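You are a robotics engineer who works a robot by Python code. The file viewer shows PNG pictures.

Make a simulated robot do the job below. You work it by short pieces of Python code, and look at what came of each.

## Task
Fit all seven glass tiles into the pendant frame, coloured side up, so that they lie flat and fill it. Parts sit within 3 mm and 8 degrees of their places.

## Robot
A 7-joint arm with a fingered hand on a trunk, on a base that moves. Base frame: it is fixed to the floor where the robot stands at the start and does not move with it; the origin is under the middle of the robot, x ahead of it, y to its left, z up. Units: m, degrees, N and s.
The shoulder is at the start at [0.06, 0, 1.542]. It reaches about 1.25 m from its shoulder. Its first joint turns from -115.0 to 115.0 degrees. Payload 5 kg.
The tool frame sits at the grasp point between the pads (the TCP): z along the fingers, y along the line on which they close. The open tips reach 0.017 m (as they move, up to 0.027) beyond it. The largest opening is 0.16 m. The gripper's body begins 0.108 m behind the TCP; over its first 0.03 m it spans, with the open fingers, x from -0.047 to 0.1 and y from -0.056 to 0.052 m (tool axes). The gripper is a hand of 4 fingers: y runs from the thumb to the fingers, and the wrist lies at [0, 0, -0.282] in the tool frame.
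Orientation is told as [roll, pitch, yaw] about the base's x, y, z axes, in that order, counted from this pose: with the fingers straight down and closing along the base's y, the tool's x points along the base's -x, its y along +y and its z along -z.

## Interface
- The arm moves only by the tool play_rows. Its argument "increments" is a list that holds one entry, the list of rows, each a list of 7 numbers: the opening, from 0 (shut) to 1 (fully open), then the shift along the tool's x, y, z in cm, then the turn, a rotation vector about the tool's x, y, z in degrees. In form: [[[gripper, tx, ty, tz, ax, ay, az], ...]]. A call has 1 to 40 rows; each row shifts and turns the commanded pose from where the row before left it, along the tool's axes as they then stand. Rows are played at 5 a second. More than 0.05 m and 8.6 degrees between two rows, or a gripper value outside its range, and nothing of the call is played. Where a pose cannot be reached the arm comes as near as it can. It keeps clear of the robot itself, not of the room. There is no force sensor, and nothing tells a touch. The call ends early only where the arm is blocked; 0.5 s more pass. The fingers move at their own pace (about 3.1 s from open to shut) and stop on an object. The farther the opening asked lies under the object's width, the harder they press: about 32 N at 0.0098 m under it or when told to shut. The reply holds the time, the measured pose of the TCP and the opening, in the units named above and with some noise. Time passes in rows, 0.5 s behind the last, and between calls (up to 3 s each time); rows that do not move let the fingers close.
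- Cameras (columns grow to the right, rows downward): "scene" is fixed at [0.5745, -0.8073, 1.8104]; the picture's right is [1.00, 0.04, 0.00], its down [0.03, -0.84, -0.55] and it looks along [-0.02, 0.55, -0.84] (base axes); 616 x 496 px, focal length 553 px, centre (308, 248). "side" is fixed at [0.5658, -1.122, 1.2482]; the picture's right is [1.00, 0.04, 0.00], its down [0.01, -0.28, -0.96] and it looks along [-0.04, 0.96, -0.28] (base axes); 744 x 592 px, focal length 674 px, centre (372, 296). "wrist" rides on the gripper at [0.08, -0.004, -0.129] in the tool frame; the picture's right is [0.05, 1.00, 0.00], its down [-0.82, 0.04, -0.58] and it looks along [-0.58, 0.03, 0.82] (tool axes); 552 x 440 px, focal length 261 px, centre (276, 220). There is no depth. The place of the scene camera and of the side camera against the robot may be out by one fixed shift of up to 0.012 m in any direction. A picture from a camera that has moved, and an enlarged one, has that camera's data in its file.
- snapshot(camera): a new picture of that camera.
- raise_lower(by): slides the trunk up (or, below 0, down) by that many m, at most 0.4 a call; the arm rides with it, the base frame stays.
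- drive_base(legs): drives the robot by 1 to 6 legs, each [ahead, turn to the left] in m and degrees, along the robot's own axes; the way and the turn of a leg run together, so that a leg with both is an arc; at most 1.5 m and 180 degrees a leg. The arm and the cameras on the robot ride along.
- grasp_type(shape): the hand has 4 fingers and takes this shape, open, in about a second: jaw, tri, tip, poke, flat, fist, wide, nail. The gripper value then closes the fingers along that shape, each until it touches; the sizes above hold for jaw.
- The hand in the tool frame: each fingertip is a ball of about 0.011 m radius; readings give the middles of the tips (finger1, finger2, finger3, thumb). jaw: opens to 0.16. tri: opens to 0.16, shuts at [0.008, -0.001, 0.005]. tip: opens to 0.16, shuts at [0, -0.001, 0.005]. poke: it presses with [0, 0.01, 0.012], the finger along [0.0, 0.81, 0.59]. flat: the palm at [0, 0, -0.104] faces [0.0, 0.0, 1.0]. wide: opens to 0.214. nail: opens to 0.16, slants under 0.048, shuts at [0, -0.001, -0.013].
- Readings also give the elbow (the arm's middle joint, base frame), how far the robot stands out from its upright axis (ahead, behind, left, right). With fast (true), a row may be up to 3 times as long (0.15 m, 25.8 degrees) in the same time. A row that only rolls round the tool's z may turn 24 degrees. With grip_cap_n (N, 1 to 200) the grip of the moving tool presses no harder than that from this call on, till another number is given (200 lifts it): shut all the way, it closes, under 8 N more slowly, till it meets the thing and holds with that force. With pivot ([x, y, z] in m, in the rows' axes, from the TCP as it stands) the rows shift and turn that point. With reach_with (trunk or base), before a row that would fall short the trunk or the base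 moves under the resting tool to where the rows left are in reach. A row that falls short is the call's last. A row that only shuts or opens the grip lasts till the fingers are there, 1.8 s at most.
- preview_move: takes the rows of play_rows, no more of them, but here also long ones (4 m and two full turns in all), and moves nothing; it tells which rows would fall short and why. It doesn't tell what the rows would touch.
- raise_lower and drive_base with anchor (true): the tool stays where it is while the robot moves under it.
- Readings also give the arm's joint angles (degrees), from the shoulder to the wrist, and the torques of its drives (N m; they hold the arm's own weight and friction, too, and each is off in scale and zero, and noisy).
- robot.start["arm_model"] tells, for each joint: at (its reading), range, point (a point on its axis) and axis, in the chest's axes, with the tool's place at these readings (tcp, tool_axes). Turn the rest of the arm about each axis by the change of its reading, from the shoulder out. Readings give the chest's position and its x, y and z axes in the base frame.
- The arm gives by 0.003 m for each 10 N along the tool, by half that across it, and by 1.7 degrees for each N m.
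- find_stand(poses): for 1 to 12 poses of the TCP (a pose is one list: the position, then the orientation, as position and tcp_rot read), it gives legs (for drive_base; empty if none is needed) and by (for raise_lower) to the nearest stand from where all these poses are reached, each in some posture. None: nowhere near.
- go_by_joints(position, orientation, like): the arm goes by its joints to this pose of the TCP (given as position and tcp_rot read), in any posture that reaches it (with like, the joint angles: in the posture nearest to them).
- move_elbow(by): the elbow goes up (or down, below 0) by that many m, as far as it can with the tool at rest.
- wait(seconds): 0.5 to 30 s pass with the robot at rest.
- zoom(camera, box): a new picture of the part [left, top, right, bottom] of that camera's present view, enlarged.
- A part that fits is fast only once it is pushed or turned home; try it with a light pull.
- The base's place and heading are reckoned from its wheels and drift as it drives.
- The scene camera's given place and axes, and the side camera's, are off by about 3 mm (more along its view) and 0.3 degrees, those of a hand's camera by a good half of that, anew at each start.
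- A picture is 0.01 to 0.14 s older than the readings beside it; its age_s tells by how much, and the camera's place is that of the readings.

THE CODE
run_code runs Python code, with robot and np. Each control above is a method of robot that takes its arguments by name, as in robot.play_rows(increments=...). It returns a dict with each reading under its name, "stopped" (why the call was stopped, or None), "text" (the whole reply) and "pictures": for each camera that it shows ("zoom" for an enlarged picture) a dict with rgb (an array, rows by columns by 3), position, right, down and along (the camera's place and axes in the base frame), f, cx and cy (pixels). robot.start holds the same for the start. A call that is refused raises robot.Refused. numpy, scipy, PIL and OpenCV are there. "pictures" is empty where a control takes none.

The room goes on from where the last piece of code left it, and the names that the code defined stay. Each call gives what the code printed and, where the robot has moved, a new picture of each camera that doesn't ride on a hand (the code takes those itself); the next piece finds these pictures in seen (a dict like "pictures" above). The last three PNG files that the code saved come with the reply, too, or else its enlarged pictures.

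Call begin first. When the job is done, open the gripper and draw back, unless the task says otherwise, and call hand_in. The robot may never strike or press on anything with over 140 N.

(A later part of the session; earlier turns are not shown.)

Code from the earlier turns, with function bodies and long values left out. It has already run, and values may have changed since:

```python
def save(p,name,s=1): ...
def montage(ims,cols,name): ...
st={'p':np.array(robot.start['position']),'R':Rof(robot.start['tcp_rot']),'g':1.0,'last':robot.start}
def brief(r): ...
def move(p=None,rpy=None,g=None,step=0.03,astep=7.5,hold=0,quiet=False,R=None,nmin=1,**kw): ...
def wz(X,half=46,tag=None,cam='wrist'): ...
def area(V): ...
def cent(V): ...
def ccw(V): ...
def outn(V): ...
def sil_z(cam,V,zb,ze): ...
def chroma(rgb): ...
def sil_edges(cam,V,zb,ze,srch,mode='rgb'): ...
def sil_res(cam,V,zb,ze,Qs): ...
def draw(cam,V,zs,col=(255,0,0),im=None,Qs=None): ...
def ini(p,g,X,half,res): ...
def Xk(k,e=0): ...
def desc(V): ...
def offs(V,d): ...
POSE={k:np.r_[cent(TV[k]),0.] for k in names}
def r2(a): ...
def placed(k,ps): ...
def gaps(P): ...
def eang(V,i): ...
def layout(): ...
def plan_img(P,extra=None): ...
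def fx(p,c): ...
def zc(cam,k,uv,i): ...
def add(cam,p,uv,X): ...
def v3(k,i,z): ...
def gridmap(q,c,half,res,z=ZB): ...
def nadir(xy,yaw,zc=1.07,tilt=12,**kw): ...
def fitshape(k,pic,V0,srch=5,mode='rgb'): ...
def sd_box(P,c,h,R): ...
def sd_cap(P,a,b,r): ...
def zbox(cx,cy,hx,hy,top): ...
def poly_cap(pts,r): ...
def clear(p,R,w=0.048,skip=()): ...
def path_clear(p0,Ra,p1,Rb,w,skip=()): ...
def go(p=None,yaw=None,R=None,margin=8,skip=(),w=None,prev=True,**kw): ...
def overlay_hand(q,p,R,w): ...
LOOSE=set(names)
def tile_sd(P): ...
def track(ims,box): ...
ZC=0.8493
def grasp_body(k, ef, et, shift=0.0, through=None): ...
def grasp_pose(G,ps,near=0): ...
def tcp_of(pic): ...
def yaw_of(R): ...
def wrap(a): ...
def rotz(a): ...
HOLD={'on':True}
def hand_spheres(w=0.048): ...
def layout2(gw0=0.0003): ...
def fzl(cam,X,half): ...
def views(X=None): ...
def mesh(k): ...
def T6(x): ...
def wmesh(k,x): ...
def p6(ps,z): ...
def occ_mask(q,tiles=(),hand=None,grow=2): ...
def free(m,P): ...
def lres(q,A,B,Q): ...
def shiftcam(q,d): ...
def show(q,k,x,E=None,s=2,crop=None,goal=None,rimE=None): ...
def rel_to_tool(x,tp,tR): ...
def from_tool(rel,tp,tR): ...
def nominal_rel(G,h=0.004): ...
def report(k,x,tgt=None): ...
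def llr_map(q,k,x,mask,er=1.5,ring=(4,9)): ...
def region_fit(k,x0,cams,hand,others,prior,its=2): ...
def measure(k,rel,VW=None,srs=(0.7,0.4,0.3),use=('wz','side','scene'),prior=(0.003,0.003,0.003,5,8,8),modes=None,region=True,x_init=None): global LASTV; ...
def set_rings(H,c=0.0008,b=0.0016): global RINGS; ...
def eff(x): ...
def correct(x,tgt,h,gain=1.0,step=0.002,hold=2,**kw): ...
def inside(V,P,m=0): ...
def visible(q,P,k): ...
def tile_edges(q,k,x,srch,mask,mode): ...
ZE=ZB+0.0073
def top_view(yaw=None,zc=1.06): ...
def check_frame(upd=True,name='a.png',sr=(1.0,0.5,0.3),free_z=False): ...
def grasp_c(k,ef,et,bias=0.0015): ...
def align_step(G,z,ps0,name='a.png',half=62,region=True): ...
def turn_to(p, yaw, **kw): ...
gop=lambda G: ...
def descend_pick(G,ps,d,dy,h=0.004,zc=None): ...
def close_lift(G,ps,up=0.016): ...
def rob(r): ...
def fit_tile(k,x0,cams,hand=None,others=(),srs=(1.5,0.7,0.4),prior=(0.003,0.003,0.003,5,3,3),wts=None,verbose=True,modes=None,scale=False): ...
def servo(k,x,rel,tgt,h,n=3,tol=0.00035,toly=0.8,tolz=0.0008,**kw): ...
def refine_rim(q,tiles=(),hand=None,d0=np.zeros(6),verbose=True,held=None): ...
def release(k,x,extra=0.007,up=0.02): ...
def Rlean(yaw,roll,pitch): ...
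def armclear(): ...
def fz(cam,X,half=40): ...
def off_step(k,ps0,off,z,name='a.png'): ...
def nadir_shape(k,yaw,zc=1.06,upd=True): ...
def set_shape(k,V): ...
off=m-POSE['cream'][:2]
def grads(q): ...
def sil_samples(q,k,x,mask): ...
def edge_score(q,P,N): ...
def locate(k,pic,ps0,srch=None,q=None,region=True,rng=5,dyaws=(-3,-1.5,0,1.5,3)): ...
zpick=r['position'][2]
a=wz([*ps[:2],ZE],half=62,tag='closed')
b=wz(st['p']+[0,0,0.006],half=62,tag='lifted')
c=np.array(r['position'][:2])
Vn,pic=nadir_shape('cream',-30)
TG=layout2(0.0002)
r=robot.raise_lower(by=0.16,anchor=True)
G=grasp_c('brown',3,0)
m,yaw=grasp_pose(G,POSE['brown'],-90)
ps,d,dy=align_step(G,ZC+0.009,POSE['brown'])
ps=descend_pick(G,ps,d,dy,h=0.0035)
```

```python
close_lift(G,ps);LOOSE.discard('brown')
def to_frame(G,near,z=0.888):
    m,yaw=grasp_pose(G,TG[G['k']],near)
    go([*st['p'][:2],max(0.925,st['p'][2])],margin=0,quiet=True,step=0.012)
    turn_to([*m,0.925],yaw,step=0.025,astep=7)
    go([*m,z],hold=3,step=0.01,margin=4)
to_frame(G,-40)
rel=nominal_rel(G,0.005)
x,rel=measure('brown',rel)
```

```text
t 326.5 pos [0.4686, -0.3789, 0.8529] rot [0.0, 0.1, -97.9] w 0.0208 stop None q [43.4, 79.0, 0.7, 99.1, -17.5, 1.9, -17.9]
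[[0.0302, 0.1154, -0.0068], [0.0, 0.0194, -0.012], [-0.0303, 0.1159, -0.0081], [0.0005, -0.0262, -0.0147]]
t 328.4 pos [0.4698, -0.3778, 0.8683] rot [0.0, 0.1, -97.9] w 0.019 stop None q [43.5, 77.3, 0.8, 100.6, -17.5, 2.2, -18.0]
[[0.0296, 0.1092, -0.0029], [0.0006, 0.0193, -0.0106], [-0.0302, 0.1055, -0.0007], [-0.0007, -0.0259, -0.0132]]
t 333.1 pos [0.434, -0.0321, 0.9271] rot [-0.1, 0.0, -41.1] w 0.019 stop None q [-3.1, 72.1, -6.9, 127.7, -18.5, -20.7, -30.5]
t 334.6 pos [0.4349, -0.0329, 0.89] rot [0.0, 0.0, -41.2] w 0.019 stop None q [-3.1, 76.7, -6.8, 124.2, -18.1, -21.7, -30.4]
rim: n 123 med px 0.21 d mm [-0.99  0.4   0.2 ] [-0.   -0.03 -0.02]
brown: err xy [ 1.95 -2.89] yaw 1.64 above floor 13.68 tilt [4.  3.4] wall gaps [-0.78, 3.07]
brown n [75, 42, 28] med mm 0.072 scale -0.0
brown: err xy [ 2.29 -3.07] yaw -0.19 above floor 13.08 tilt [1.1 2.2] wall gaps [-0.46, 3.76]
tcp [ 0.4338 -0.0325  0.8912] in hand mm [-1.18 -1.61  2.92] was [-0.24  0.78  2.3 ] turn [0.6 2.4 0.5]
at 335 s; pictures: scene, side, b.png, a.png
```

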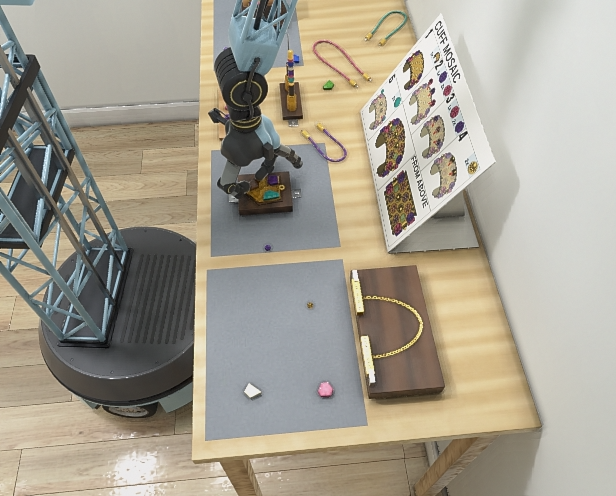

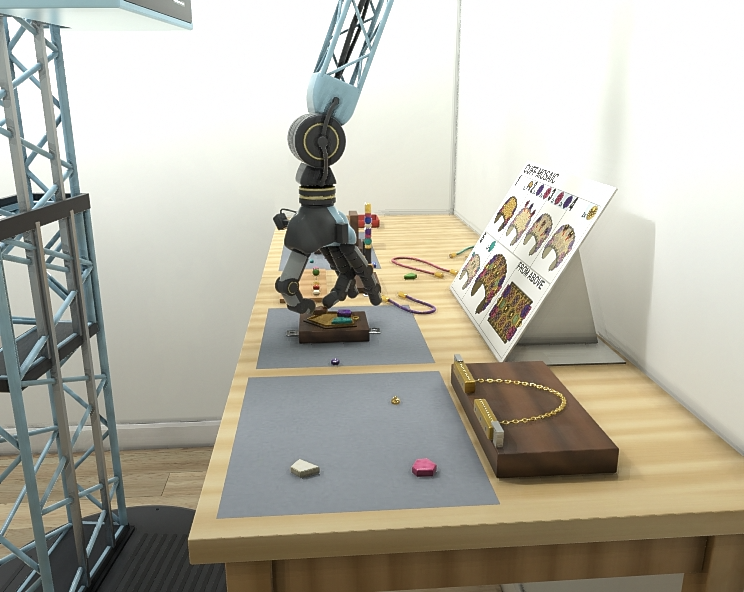

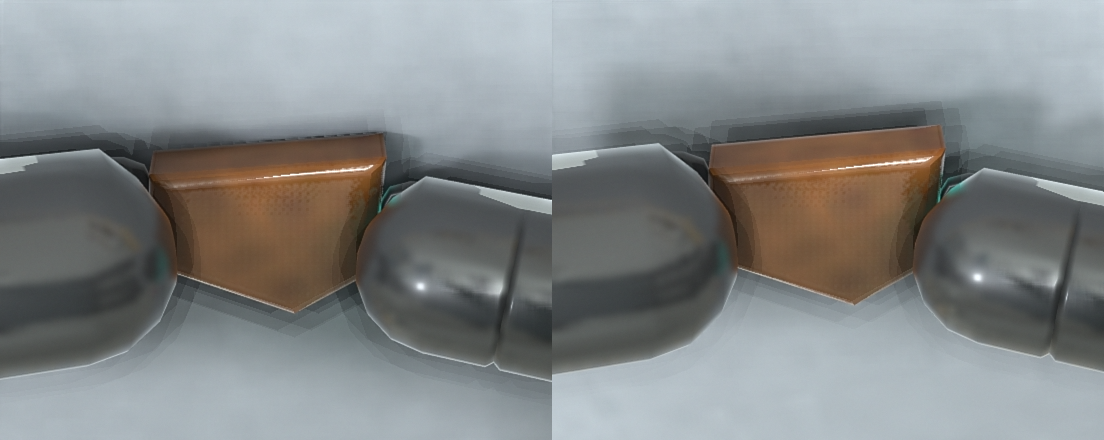

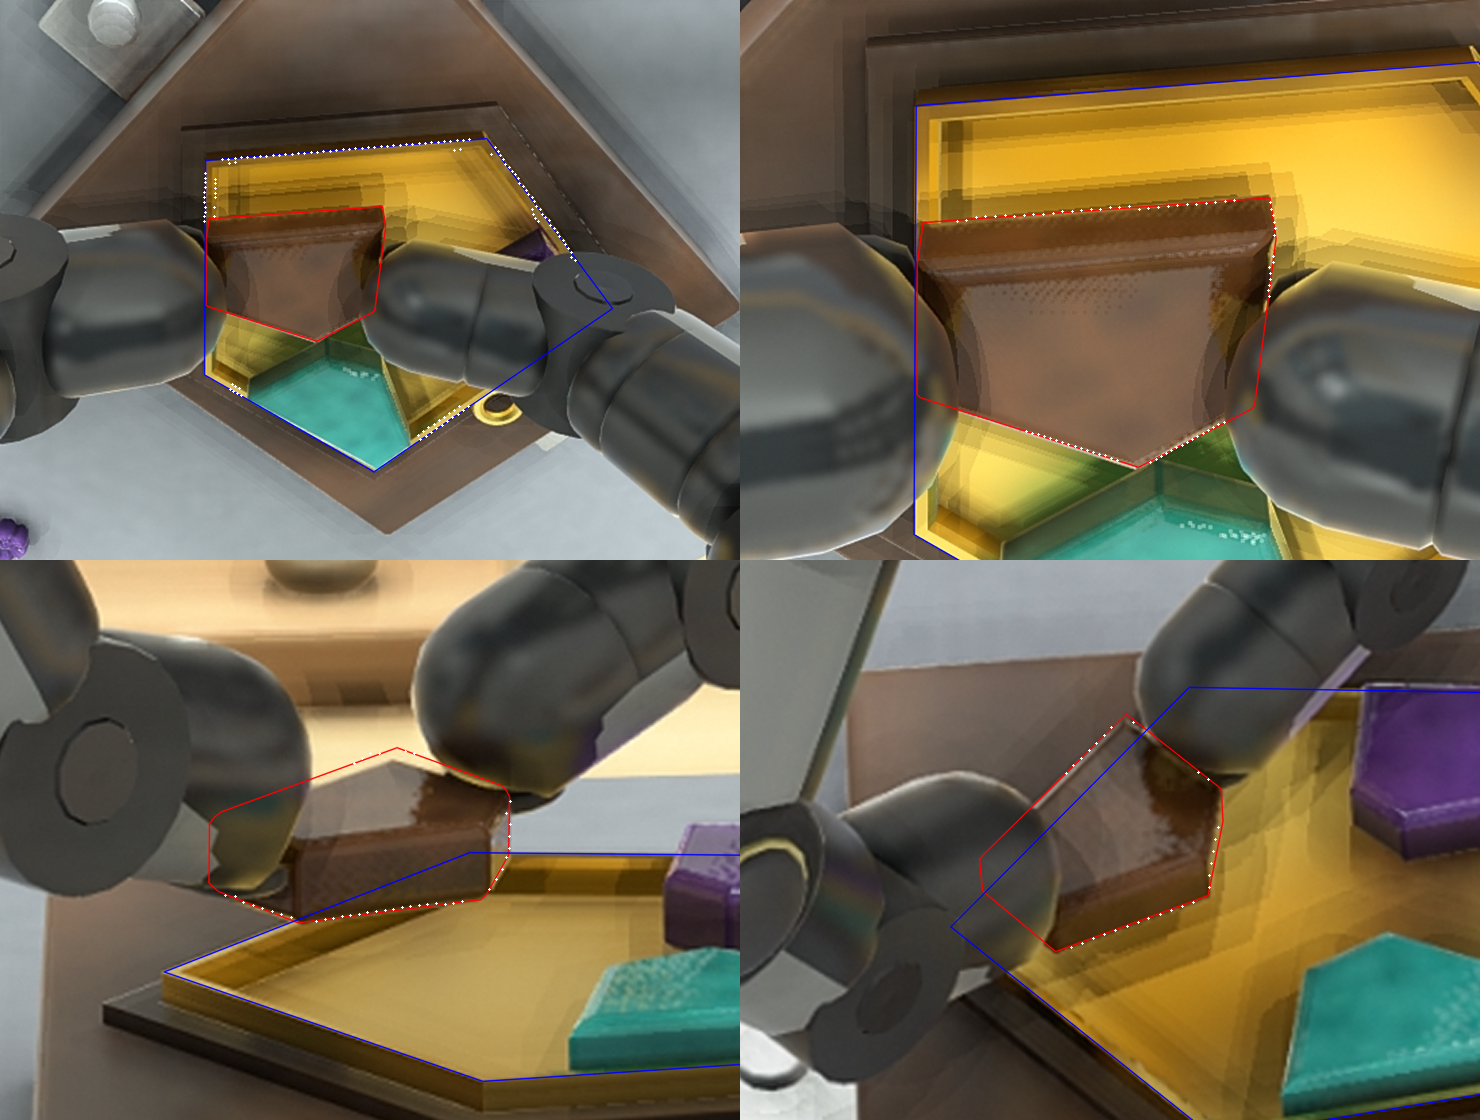

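```python
x,rel=measure('brown',rel,LASTV,region=False,srs=(1.8,1.0,0.5,0.3),x_init=x+[0,0,-0.0005,0,-2,-1])
```

```text
rim: n 120 med px 0.2 d mm [-1.01  0.39  0.22] [ 0.   -0.02 -0.02]
brown n [77, 44, 26] med mm 0.052 scale -0.0
brown: err xy [ 2.59 -3.36] yaw 0.50 above floor 12.63 tilt [-2.5  1.1] wall gaps [-0.56, 4.16]
tcp [ 0.4338 -0.0325  0.8912] in hand mm [-1.61 -1.61  3.4 ] was [-1.18 -1.61  2.92] turn [ 2.  -3.1 -0.8]
at 335 s; pictures: a.png
```

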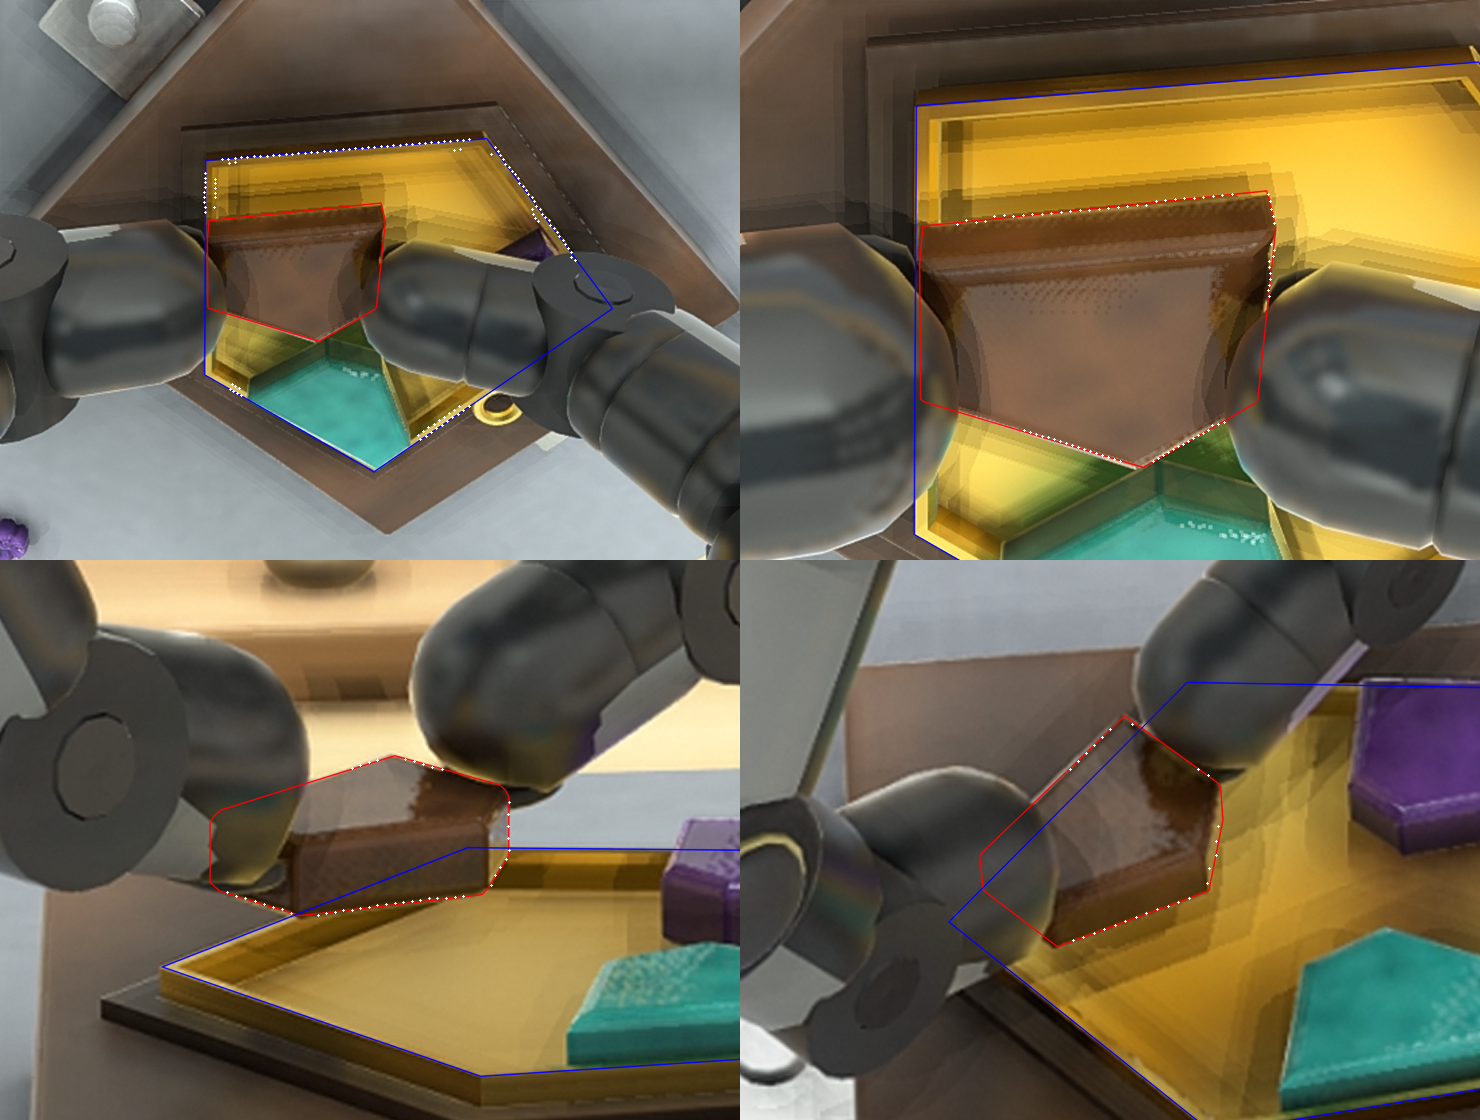

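```python
EM=dict(region=False,srs=(1.2,0.6,0.3),modes=('rgb','rgb','rgb'))
tgt=TG['brown']+[0.0010,0.0001,0]
x,rel=servo('brown',x,rel,tgt,0.0056,tol=0.0005,toly=1.2)
x,rel=servo('brown',x,rel,tgt,0.0018,n=1)
```

```text
move [-1.67  3.24 -7.03] -0.5
rim: n 113 med px 0.15 d mm [ 0.31 -0.32  0.62] [ 0.02 -0.02 -0.02]
brown n [76, 44, 27] med mm 0.072 scale -0.0
brown: err xy [-0.68  0.14] yaw -0.70 above floor 5.94 tilt [-1.9  1.3] wall gaps [-0.12, -0.61]
tcp [ 0.4305 -0.0289  0.8848] in hand mm [-1.68 -1.75  3.63] was [-1.61 -1.61  3.4 ] turn [-0.5  0.5  0.7]
  eff err [-1.57  0.2 ]
  move [ 1.24 -0.17 -0.34] 0.56
rim: n 139 med px 0.2 d mm [0.   1.47 1.65] [-0.02  0.01  0.02]
brown n [78, 44, 28] med mm 0.072 scale -0.0
brown: err xy [-1.53  0.8 ] yaw -1.18 above floor 6.74 tilt [-1.6  3.4] wall gaps [-0.24, -1.8]
tcp [ 0.4302 -0.0282  0.8851] in hand mm [-1.26 -2.13  3.16] was [-1.68 -1.75  3.63] turn [1.1 1.7 0.9]
  eff err [-2.23  0.84]
  move [ 1.77 -0.65 -1.14] 0.94
rim: n 148 med px 0.22 d mm [0.03 0.56 0.37] [ 0.01 -0.01 -0.03]
brown n [76, 43, 28] med mm 0.063 scale -0.0
brown: err xy [ 2.87 -1.49] yaw 0.95 above floor 3.17 tilt [-1.  1.] wall gaps [0.96, 3.26]
tcp [ 0.434  -0.0304  0.8821] in hand mm [-1.74 -1.82  3.75] was [-1.26 -2.13  3.16] turn [-2.  -1.4 -1. ]
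  eff err [ 1.95 -1.5 ]
  move [-1.93  1.52 -1.37] -0.95
rim: n 107 med px 0.17 d mm [ 2.17 -0.3   0.35] [ 0.02 -0.01 -0.01]
brown n [79, 35, 26] med mm 0.057 scale -0.0
brown: err xy [0.36 0.55] yaw -0.39 above floor 2.38 tilt [-1.   1.1] wall gaps [0.92, 0.11]
tcp [ 0.4323 -0.0287  0.8804] in hand mm [-0.94 -2.04  2.84] was [-1.74 -1.82  3.75] turn [0.1 0.  0.5]
  eff err [-0.54  0.54]
at 339 s; pictures: scene, side, a.png
```

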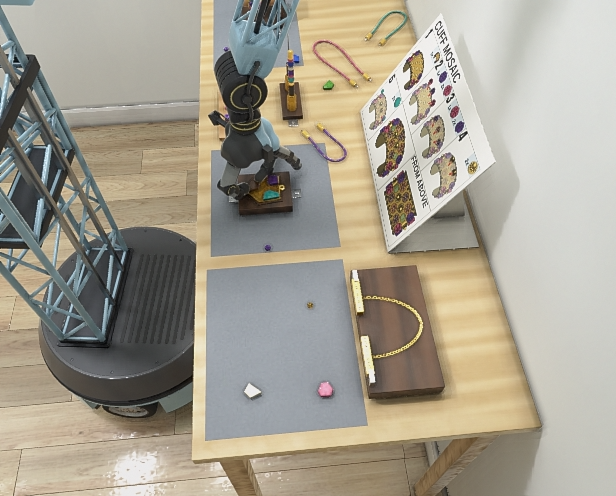

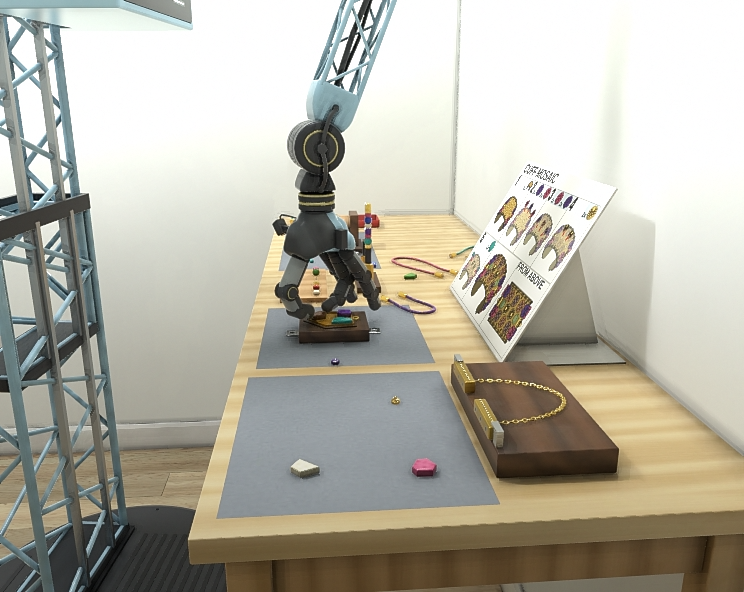

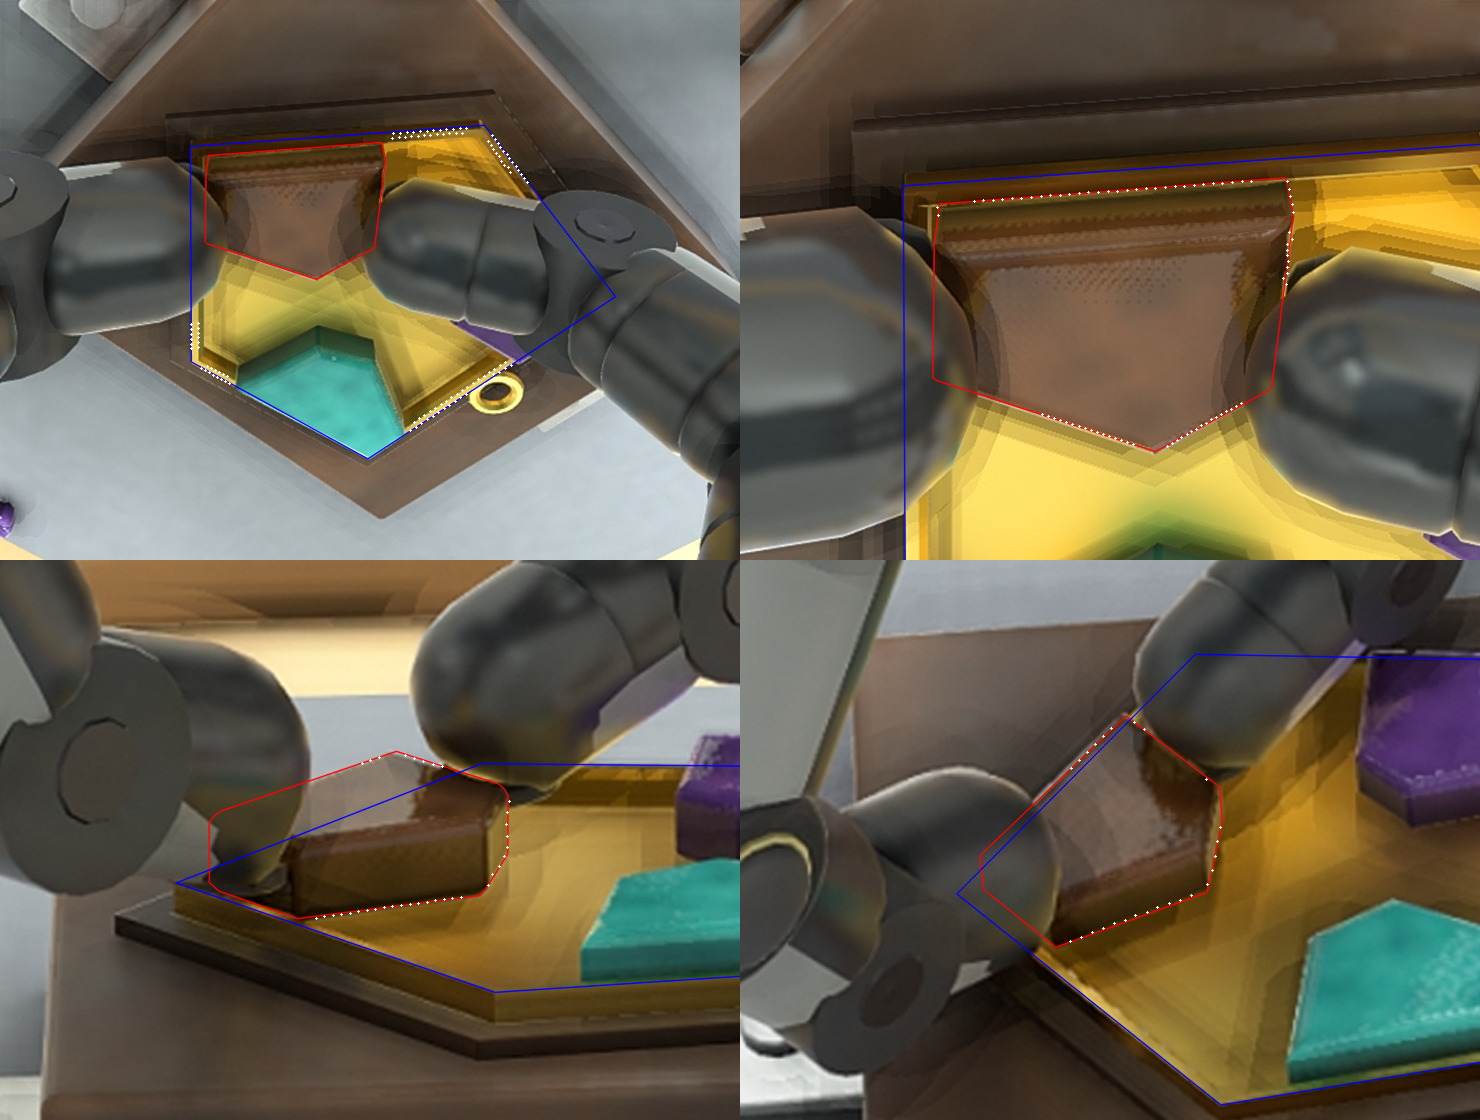

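```python
correct(x,TG['brown']+[0.0002,-0.0001,0],0.0003,step=0.001,hold=6)
x,rel=measure('brown',rel,**EM);brief(st['last']);print(st['p'])
```

```text
move [-0.27 -0.74 -2.08] 0.39
rim: n 105 med px 0.16 d mm [ 0.67 -0.36  0.81] [ 0.02 -0.02 -0.01]
brown n [50, 33, 27] med mm 0.058 scale 0.0
brown: err xy [ 0.72 -0.2 ] yaw -0.18 above floor 0.93 tilt [-1.4 -0.9] wall gaps [0.62, 0.87]
tcp [ 0.4327 -0.0295  0.879 ] in hand mm [-0.88 -2.02  2.84] was [-0.94 -2.04  2.84] turn [-1.2 -1.7 -0.3]
t 340.7 pos [0.4323, -0.0285, 0.8778] rot [-0.1, 0.1, -41.0] w 0.019 stop None q [-3.7, 78.2, -6.7, 123.2, -17.6, -22.1, -30.3]
[ 0.42975021 -0.02867762  0.87603964]
at 341 s; pictures: scene, side, a.png
```

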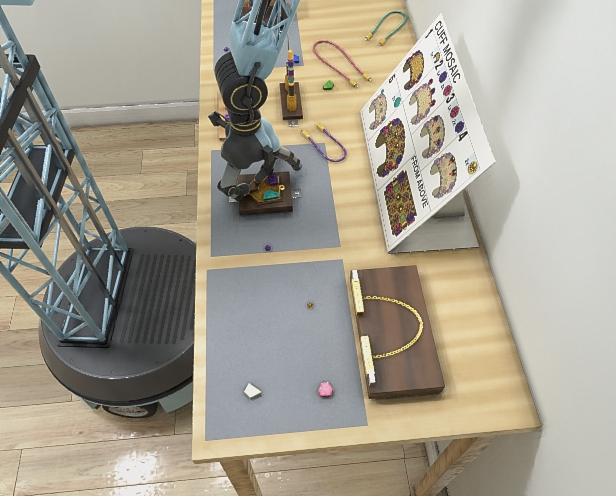

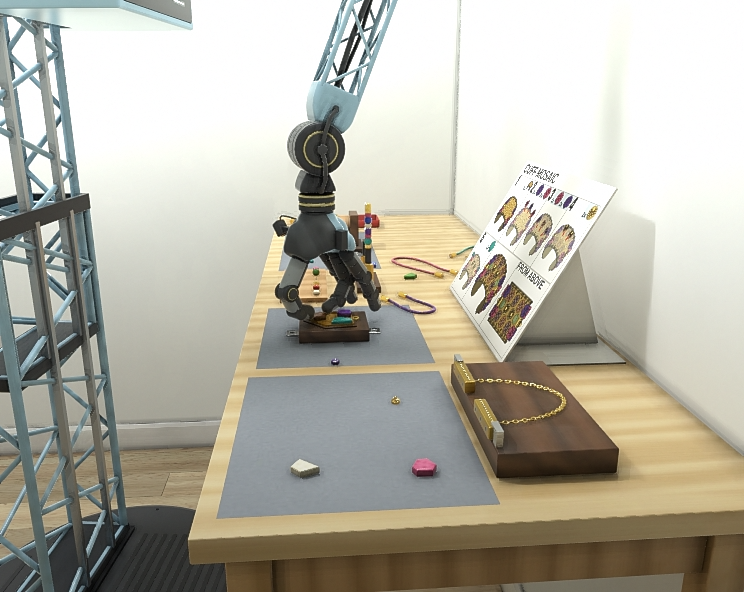

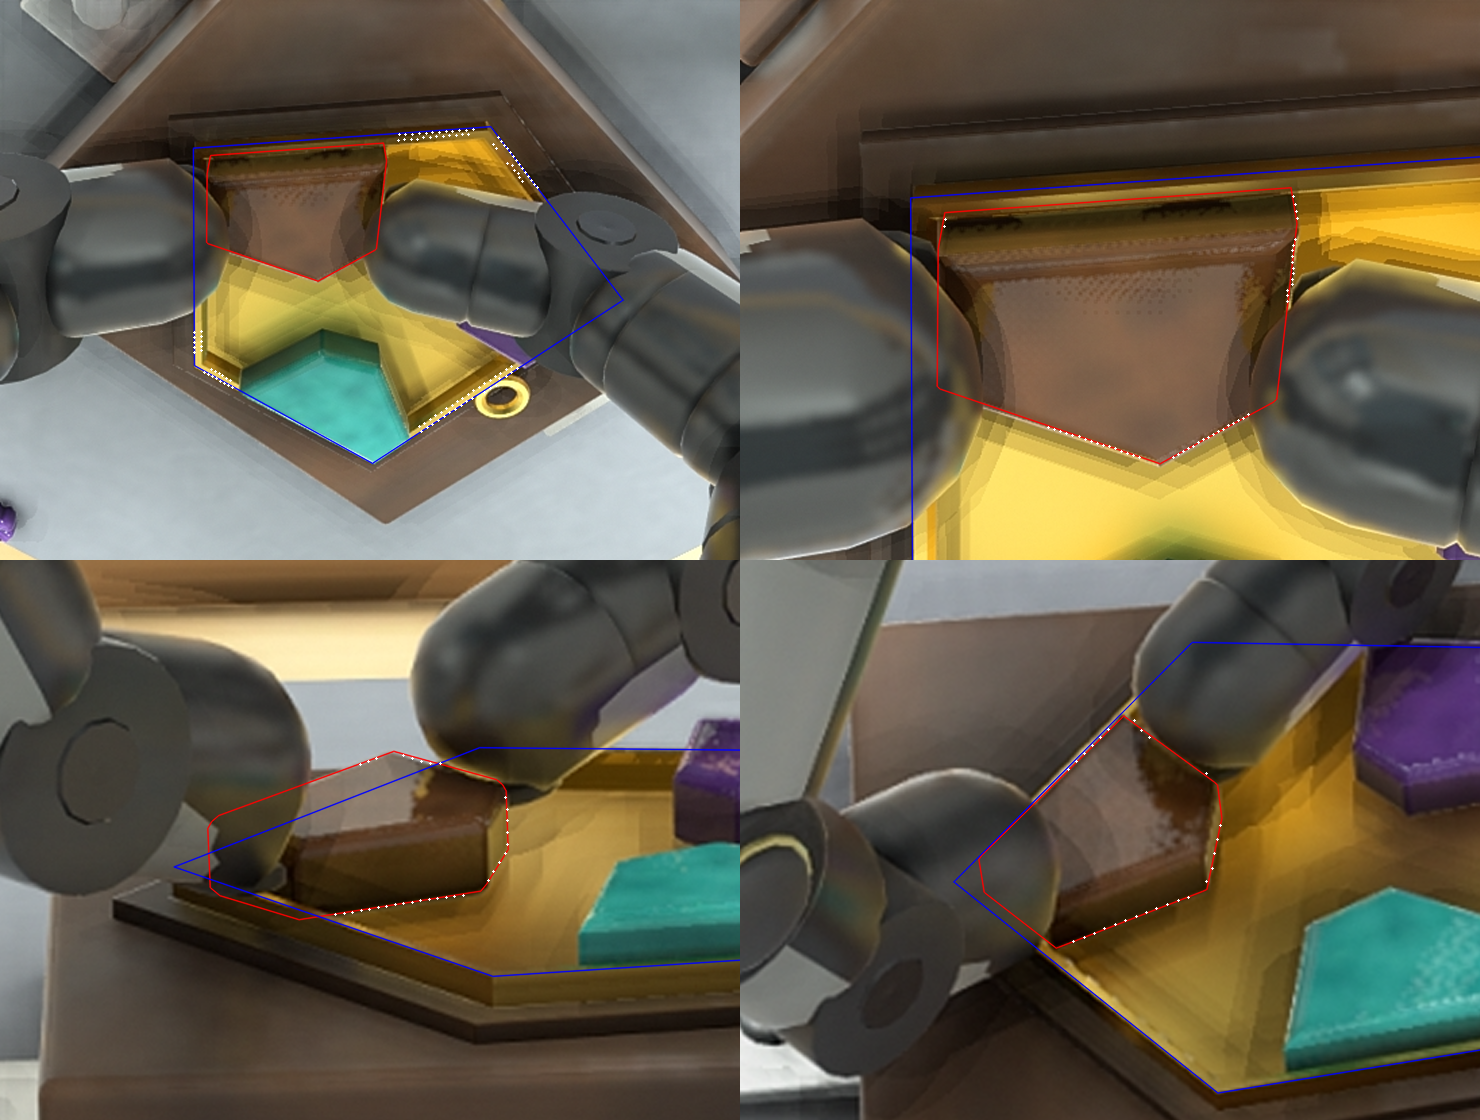

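```python
move(st['p']+[-0.0014,0.0001,-0.0006],step=0.001,hold=3,quiet=True)
x,rel=measure('brown',rel,**EM)
import shutil;shutil.copy('a.png','b.png')
release('brown',x)
top_view(-60);st['yaw']=-60;q=check_frame()
```

```text
rim: n 101 med px 0.18 d mm [ 1.22 -1.43  0.16] [ 0.02 -0.02 -0.01]
brown n [45, 29, 24] med mm 0.057 scale 0.0
brown: err xy [-0.14 -0.35] yaw -0.22 above floor 0.55 tilt [-2.  -2.7] wall gaps [-0.07, 0.23]
tcp [ 0.431  -0.0292  0.878 ] in hand mm [-1.81 -1.88  2.23] was [-0.88 -2.02  2.84] turn [-0.5 -1.7  0.7]
t 343.9 pos [0.4286, -0.0293, 0.8782] rot [-0.1, 0.0, -40.5] w 0.0272 stop None q [-3.9, 78.4, -6.9, 123.4, -17.7, -22.6, -30.6]
rim: n 289 med px 0.08 d mm [-0.19 -0.08 -0.12] [-0.01 -0.   -0.03]
teal: err xy [-0.4   0.55] yaw 1.03 above floor -0.00 tilt [-0. -0.] wall gaps [0.48, 0.39]
purple: err xy [0.18 0.19] yaw -0.09 above floor 0.00 tilt [-0.  0.] wall gaps [0.0, 0.06]
brown: err xy [0.03 0.46] yaw 0.11 above floor 0.00 tilt [0. 0.] wall gaps [0.61, 0.0]
at 348 s; pictures: scene, side, b.png, a.png
```

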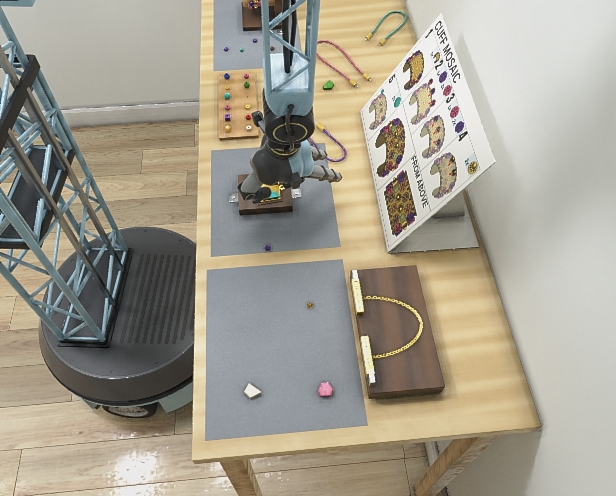

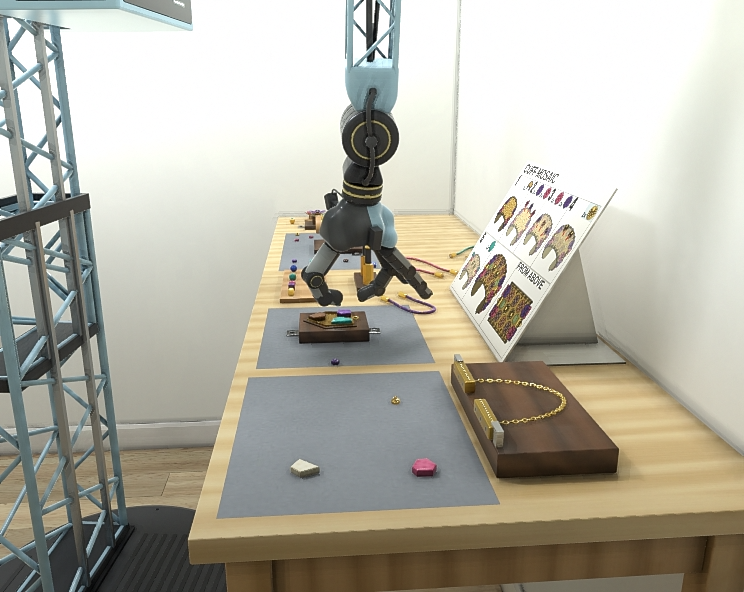

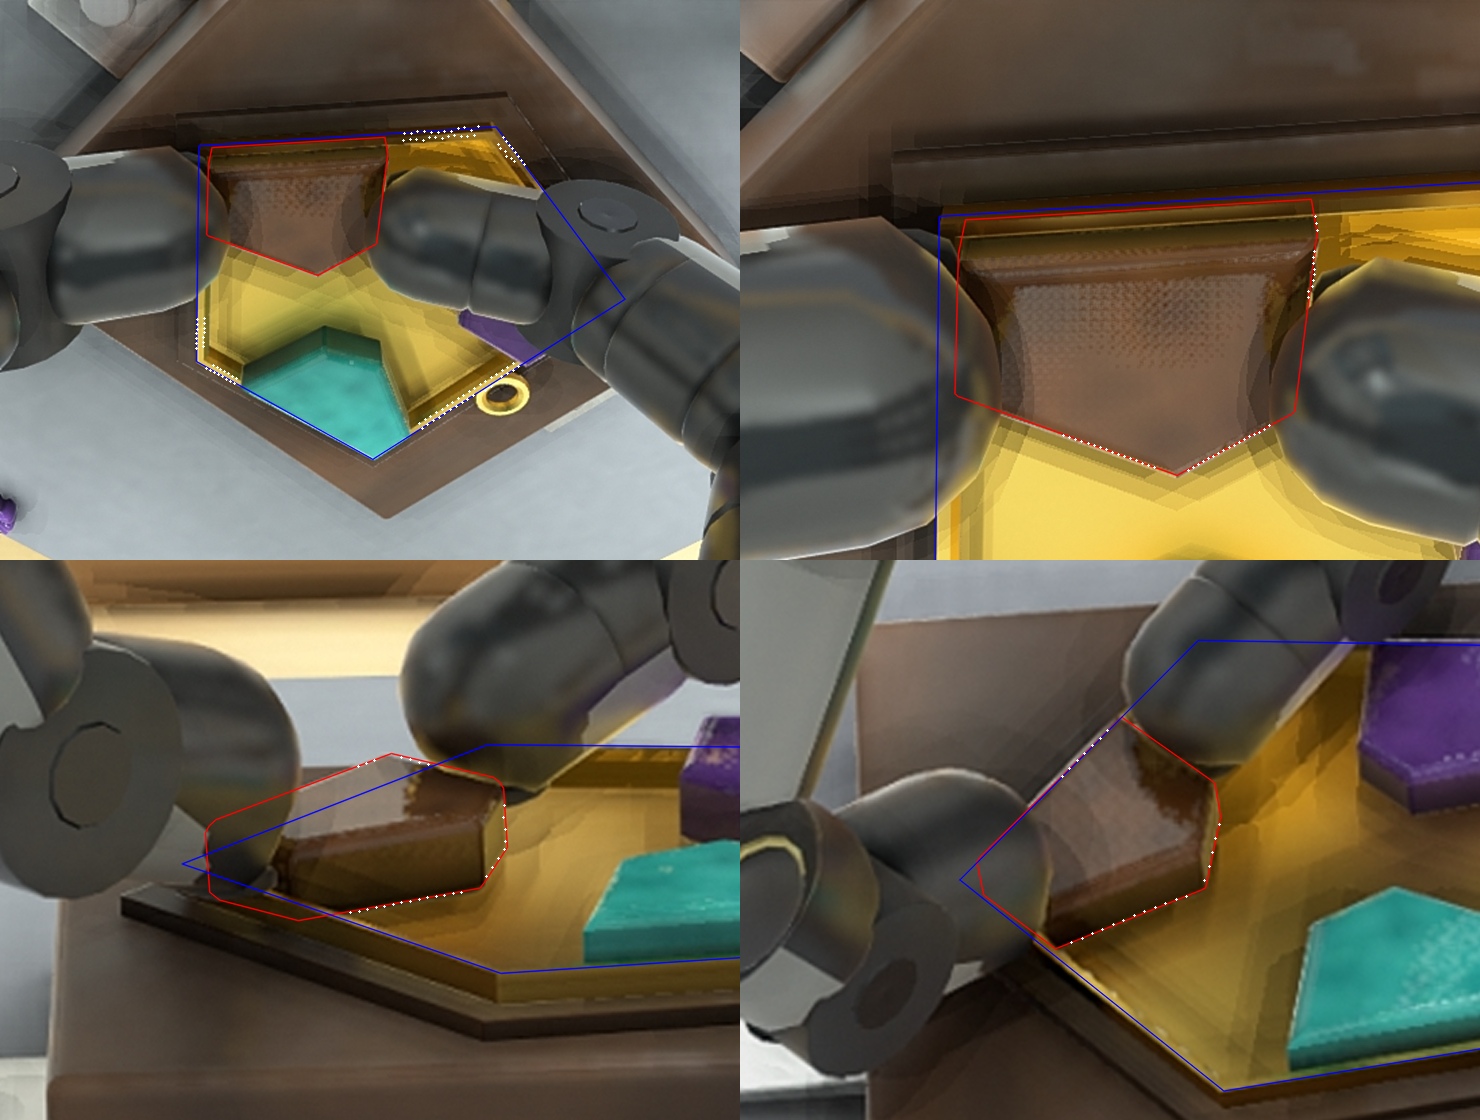

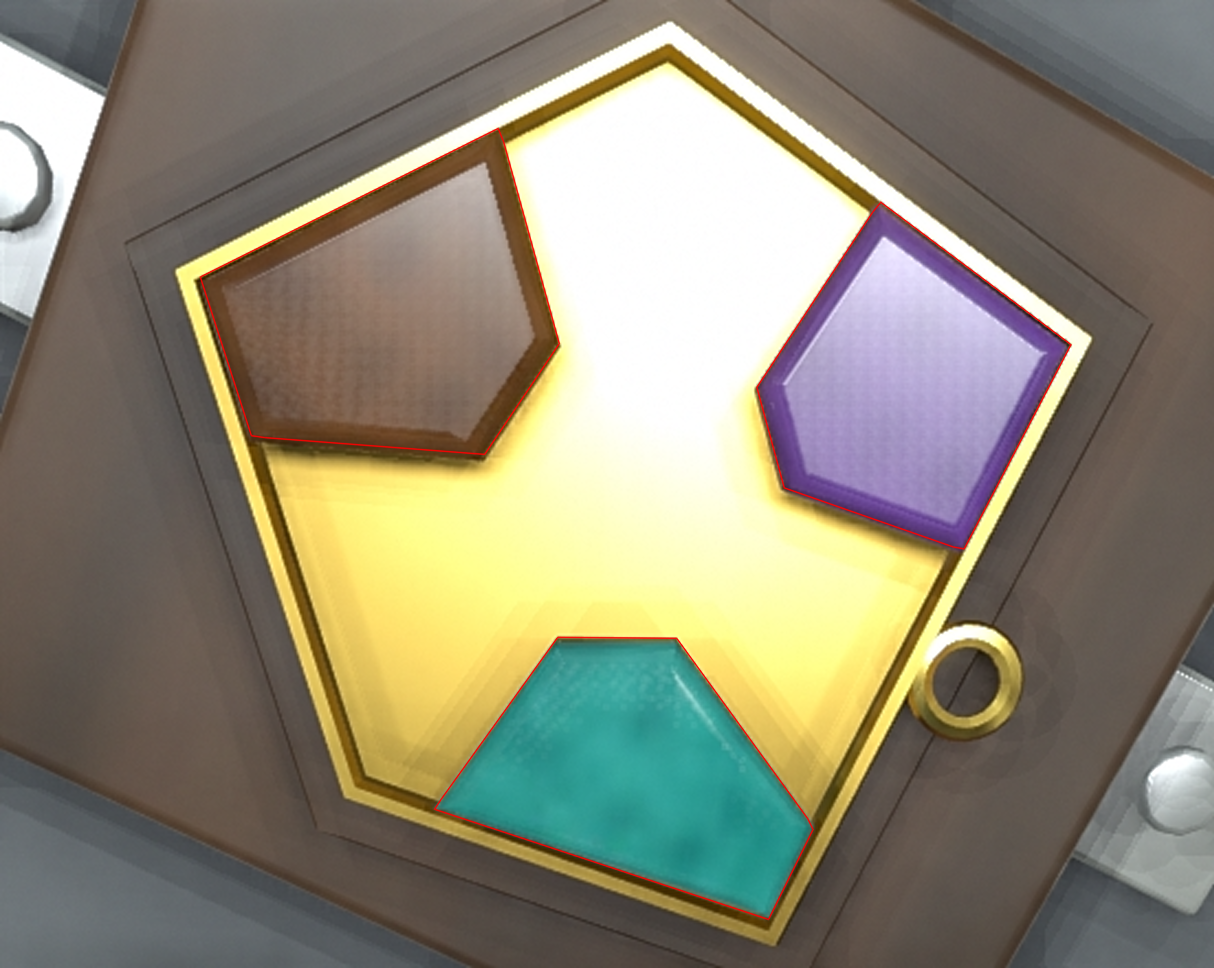

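```python
G=grasp_c('cream',3,1,0.002);m,yaw=grasp_pose(G,POSE['cream'],-40);print(G,m,yaw,grasp_pose(G,TG['cream'],-90))
go([0.48,-0.08,0.93],yaw=-60,quiet=True)
turn_to([*m,0.92],yaw,g=gop(G))
go([*m,0.872],hold=3,skip=('tiles',),step=0.012);print(clear(np.r_[m,ZC+0.004],st['R'],0.026,('table',))[:3])
ps,d,dy=align_step(G,ZC+0.009,POSE['cream'])
ps=descend_pick(G,ps,d,dy,h=0.0035)
save(fz('side',[*ps[:2],0.86],40),'c.png',1.5)
```

```text
{'k': 'cream', 'mid': array([-0.00220565,  0.0001776 ]), 'ax': array([0.49903414, 0.86658232]), 'w': np.float64(0.01840977518702668), 'lo': np.float64(-0.006212740636903285), 'hi': np.float64(0.009626974533429412), 's': np.float64(0.002)} [ 0.46524229 -0.47886686] -36.85446632537253 (array([ 0.47837213, -0.03117957]), np.float64(-86.69245176584482))
t 352.1 pos [0.4696, -0.4798, 0.9225] rot [-0.1, 0.3, -36.5] w 0.0272 stop None q [61.3, 74.9, 14.8, 94.2, -52.0, 18.5, -60.3]
t 353.6 pos [0.4686, -0.4787, 0.8743] rot [-0.2, 0.2, -36.5] w 0.0272 stop None q [59.8, 79.8, 13.0, 90.2, -52.4, 16.5, -59.8]
[(-3.9, 'tiles', 'tip'), (63.6, 'beads', 'sparetip'), (83.0, 'clamp', 'sparetip')]
tile [ 0.4664 -0.4783 -6.7349] fit px 1.61 tcp [ 0.4683 -0.4793  0.8724] err mm [ -4.1   1.4 -14.1] dyaw -0.2
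tile [ 0.4673 -0.4782 -6.8986] fit px 0.55 tcp [ 0.4653 -0.4775  0.8603] err mm [-0.2 -0.3 -7.5] dyaw 0.2
tile [ 0.4669 -0.4778 -6.9472] fit px 0.63 tcp [ 0.4646 -0.4772  0.8524] err mm [ 0.1 -0.2  0.4] dyaw 0.2
  dz 0.39
at 356 s; pictures: scene, side, a.png, c.png
```

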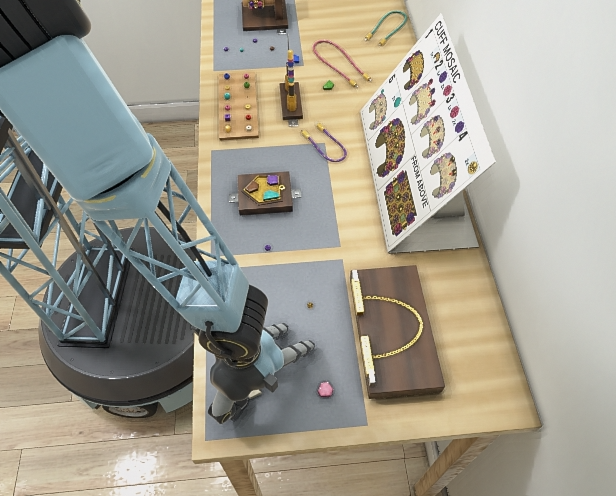

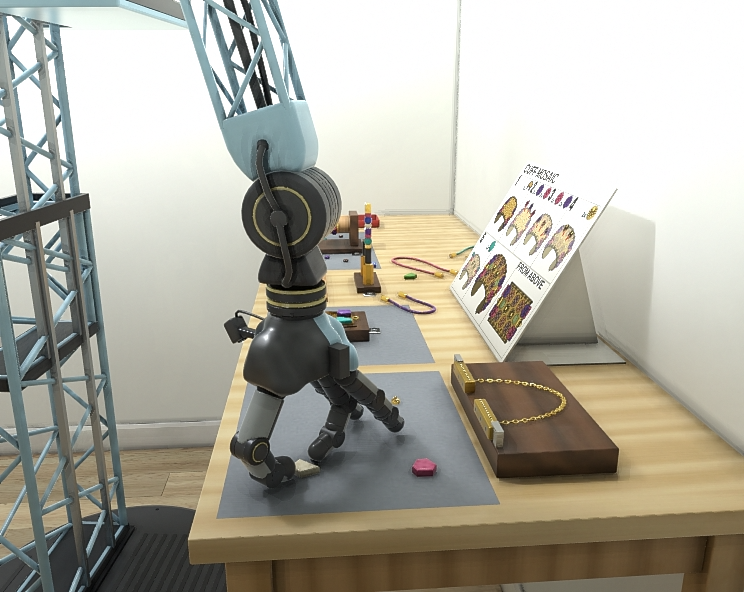

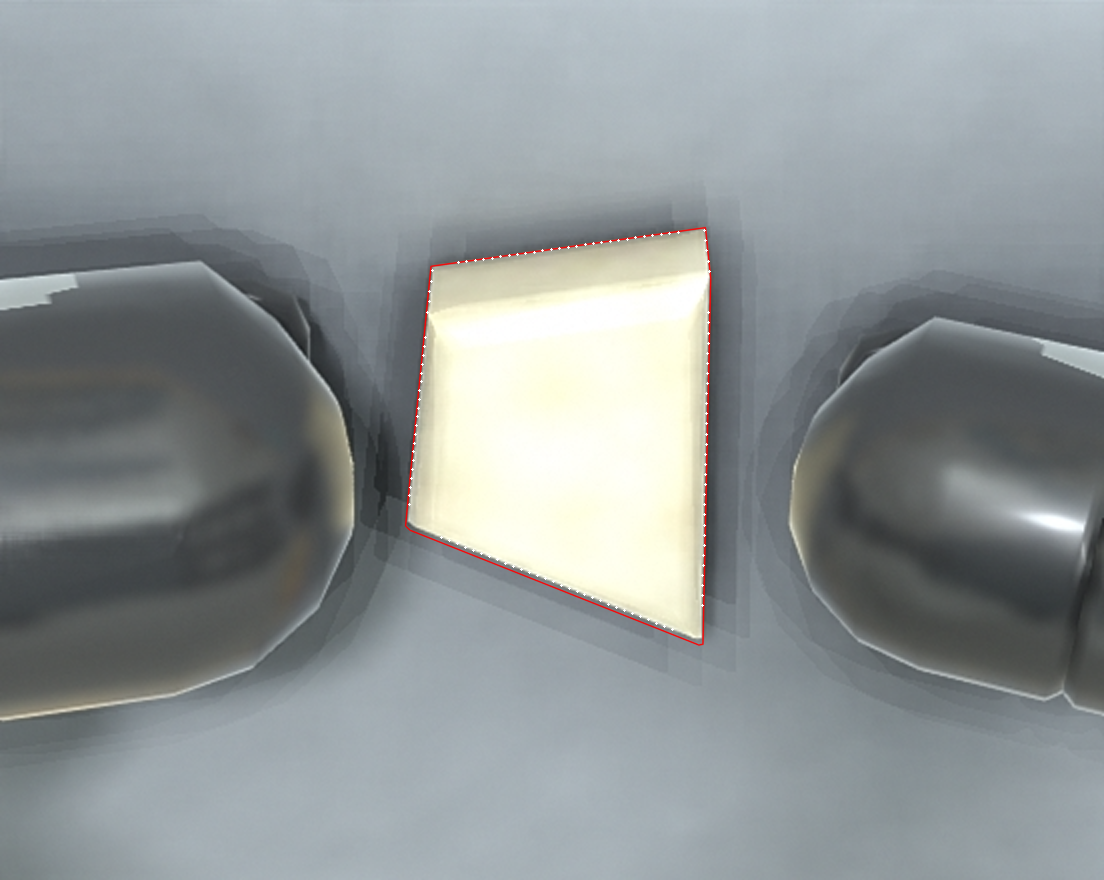

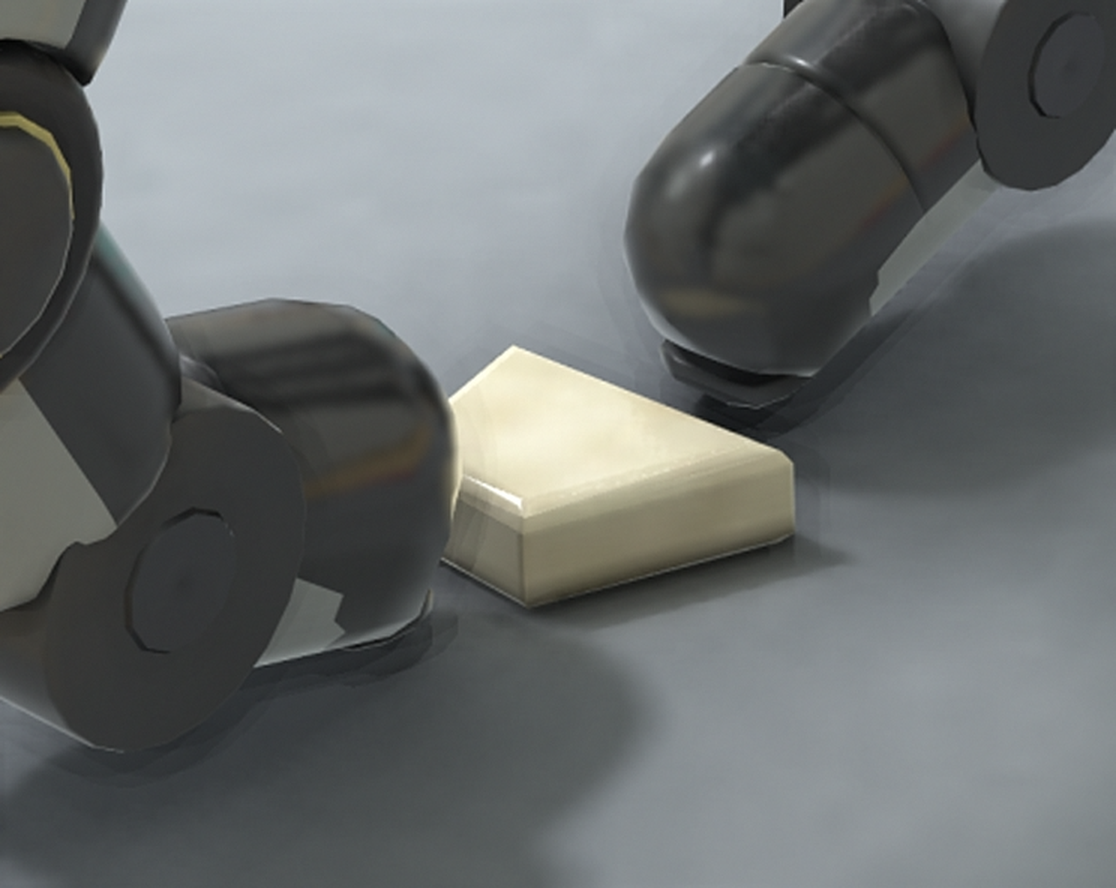

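```python
close_lift(G,ps);LOOSE.discard('cream')
to_frame(G,-90,z=0.889)
rel=nominal_rel(G,0.0055);rel=(rel[0],rel[1]+[0,-0.002,0])
x,rel=measure('cream',rel,srs=(1.5,0.8,0.4,0.3))
```

```text
t 359.2 pos [0.4643, -0.4771, 0.8527] rot [0.0, 0.1, -37.1] w 0.011 stop None q [59.7, 82.0, 12.5, 88.6, -52.3, 15.8, -59.7]
[[0.03, 0.1154, -0.0076], [0.0009, 0.0149, -0.0125], [-0.0295, 0.1164, -0.0068], [0.0002, -0.0198, -0.0142]]
t 361.5 pos [0.4641, -0.4783, 0.8678] rot [-0.1, 0.0, -37.1] w 0.0104 stop None q [59.7, 80.3, 12.5, 90.1, -52.1, 15.9, -59.5]
[[0.0304, 0.1073, -0.0019], [0.0009, 0.0149, -0.0125], [-0.0297, 0.1049, -0.0015], [0.0003, -0.0202, -0.0129]]
t 367.1 pos [0.4814, -0.0319, 0.9274] rot [0.0, 0.1, -86.5] w 0.0098 stop None q [4.1, 70.6, -0.2, 122.6, -1.4, -13.4, -6.3]
t 368.5 pos [0.4809, -0.0316, 0.8907] rot [0.0, 0.2, -86.4] w 0.0098 stop None q [4.2, 75.1, -0.2, 119.2, -1.5, -14.4, -6.4]
rim: n 131 med px 0.08 d mm [0.06 0.46 2.06] [-0.   -0.   -0.03]
cream: err xy [ 1.66 -0.86] yaw 0.65 above floor 14.39 tilt [-6.9 -1.4] wall gaps [-1.56] | teal [0.21 0.06] | purple [2.29 2.13]
cream n [63, 42, 30] med mm 0.072 scale -0.0
cream: err xy [ 1.73 -0.97] yaw 0.37 above floor 14.23 tilt [-7.6 -1.3] wall gaps [-1.54] | teal [ 0.17 -0.09] | purple [2.38 2.3 ]
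tcp [ 0.4814 -0.0302  0.8923] in hand mm [-3.83 -0.45  2.86] was [-2.   -1.05  2.8 ] turn [-0.7 -7.8 -0. ]
at 369 s; pictures: scene, side, b.png, a.png
```

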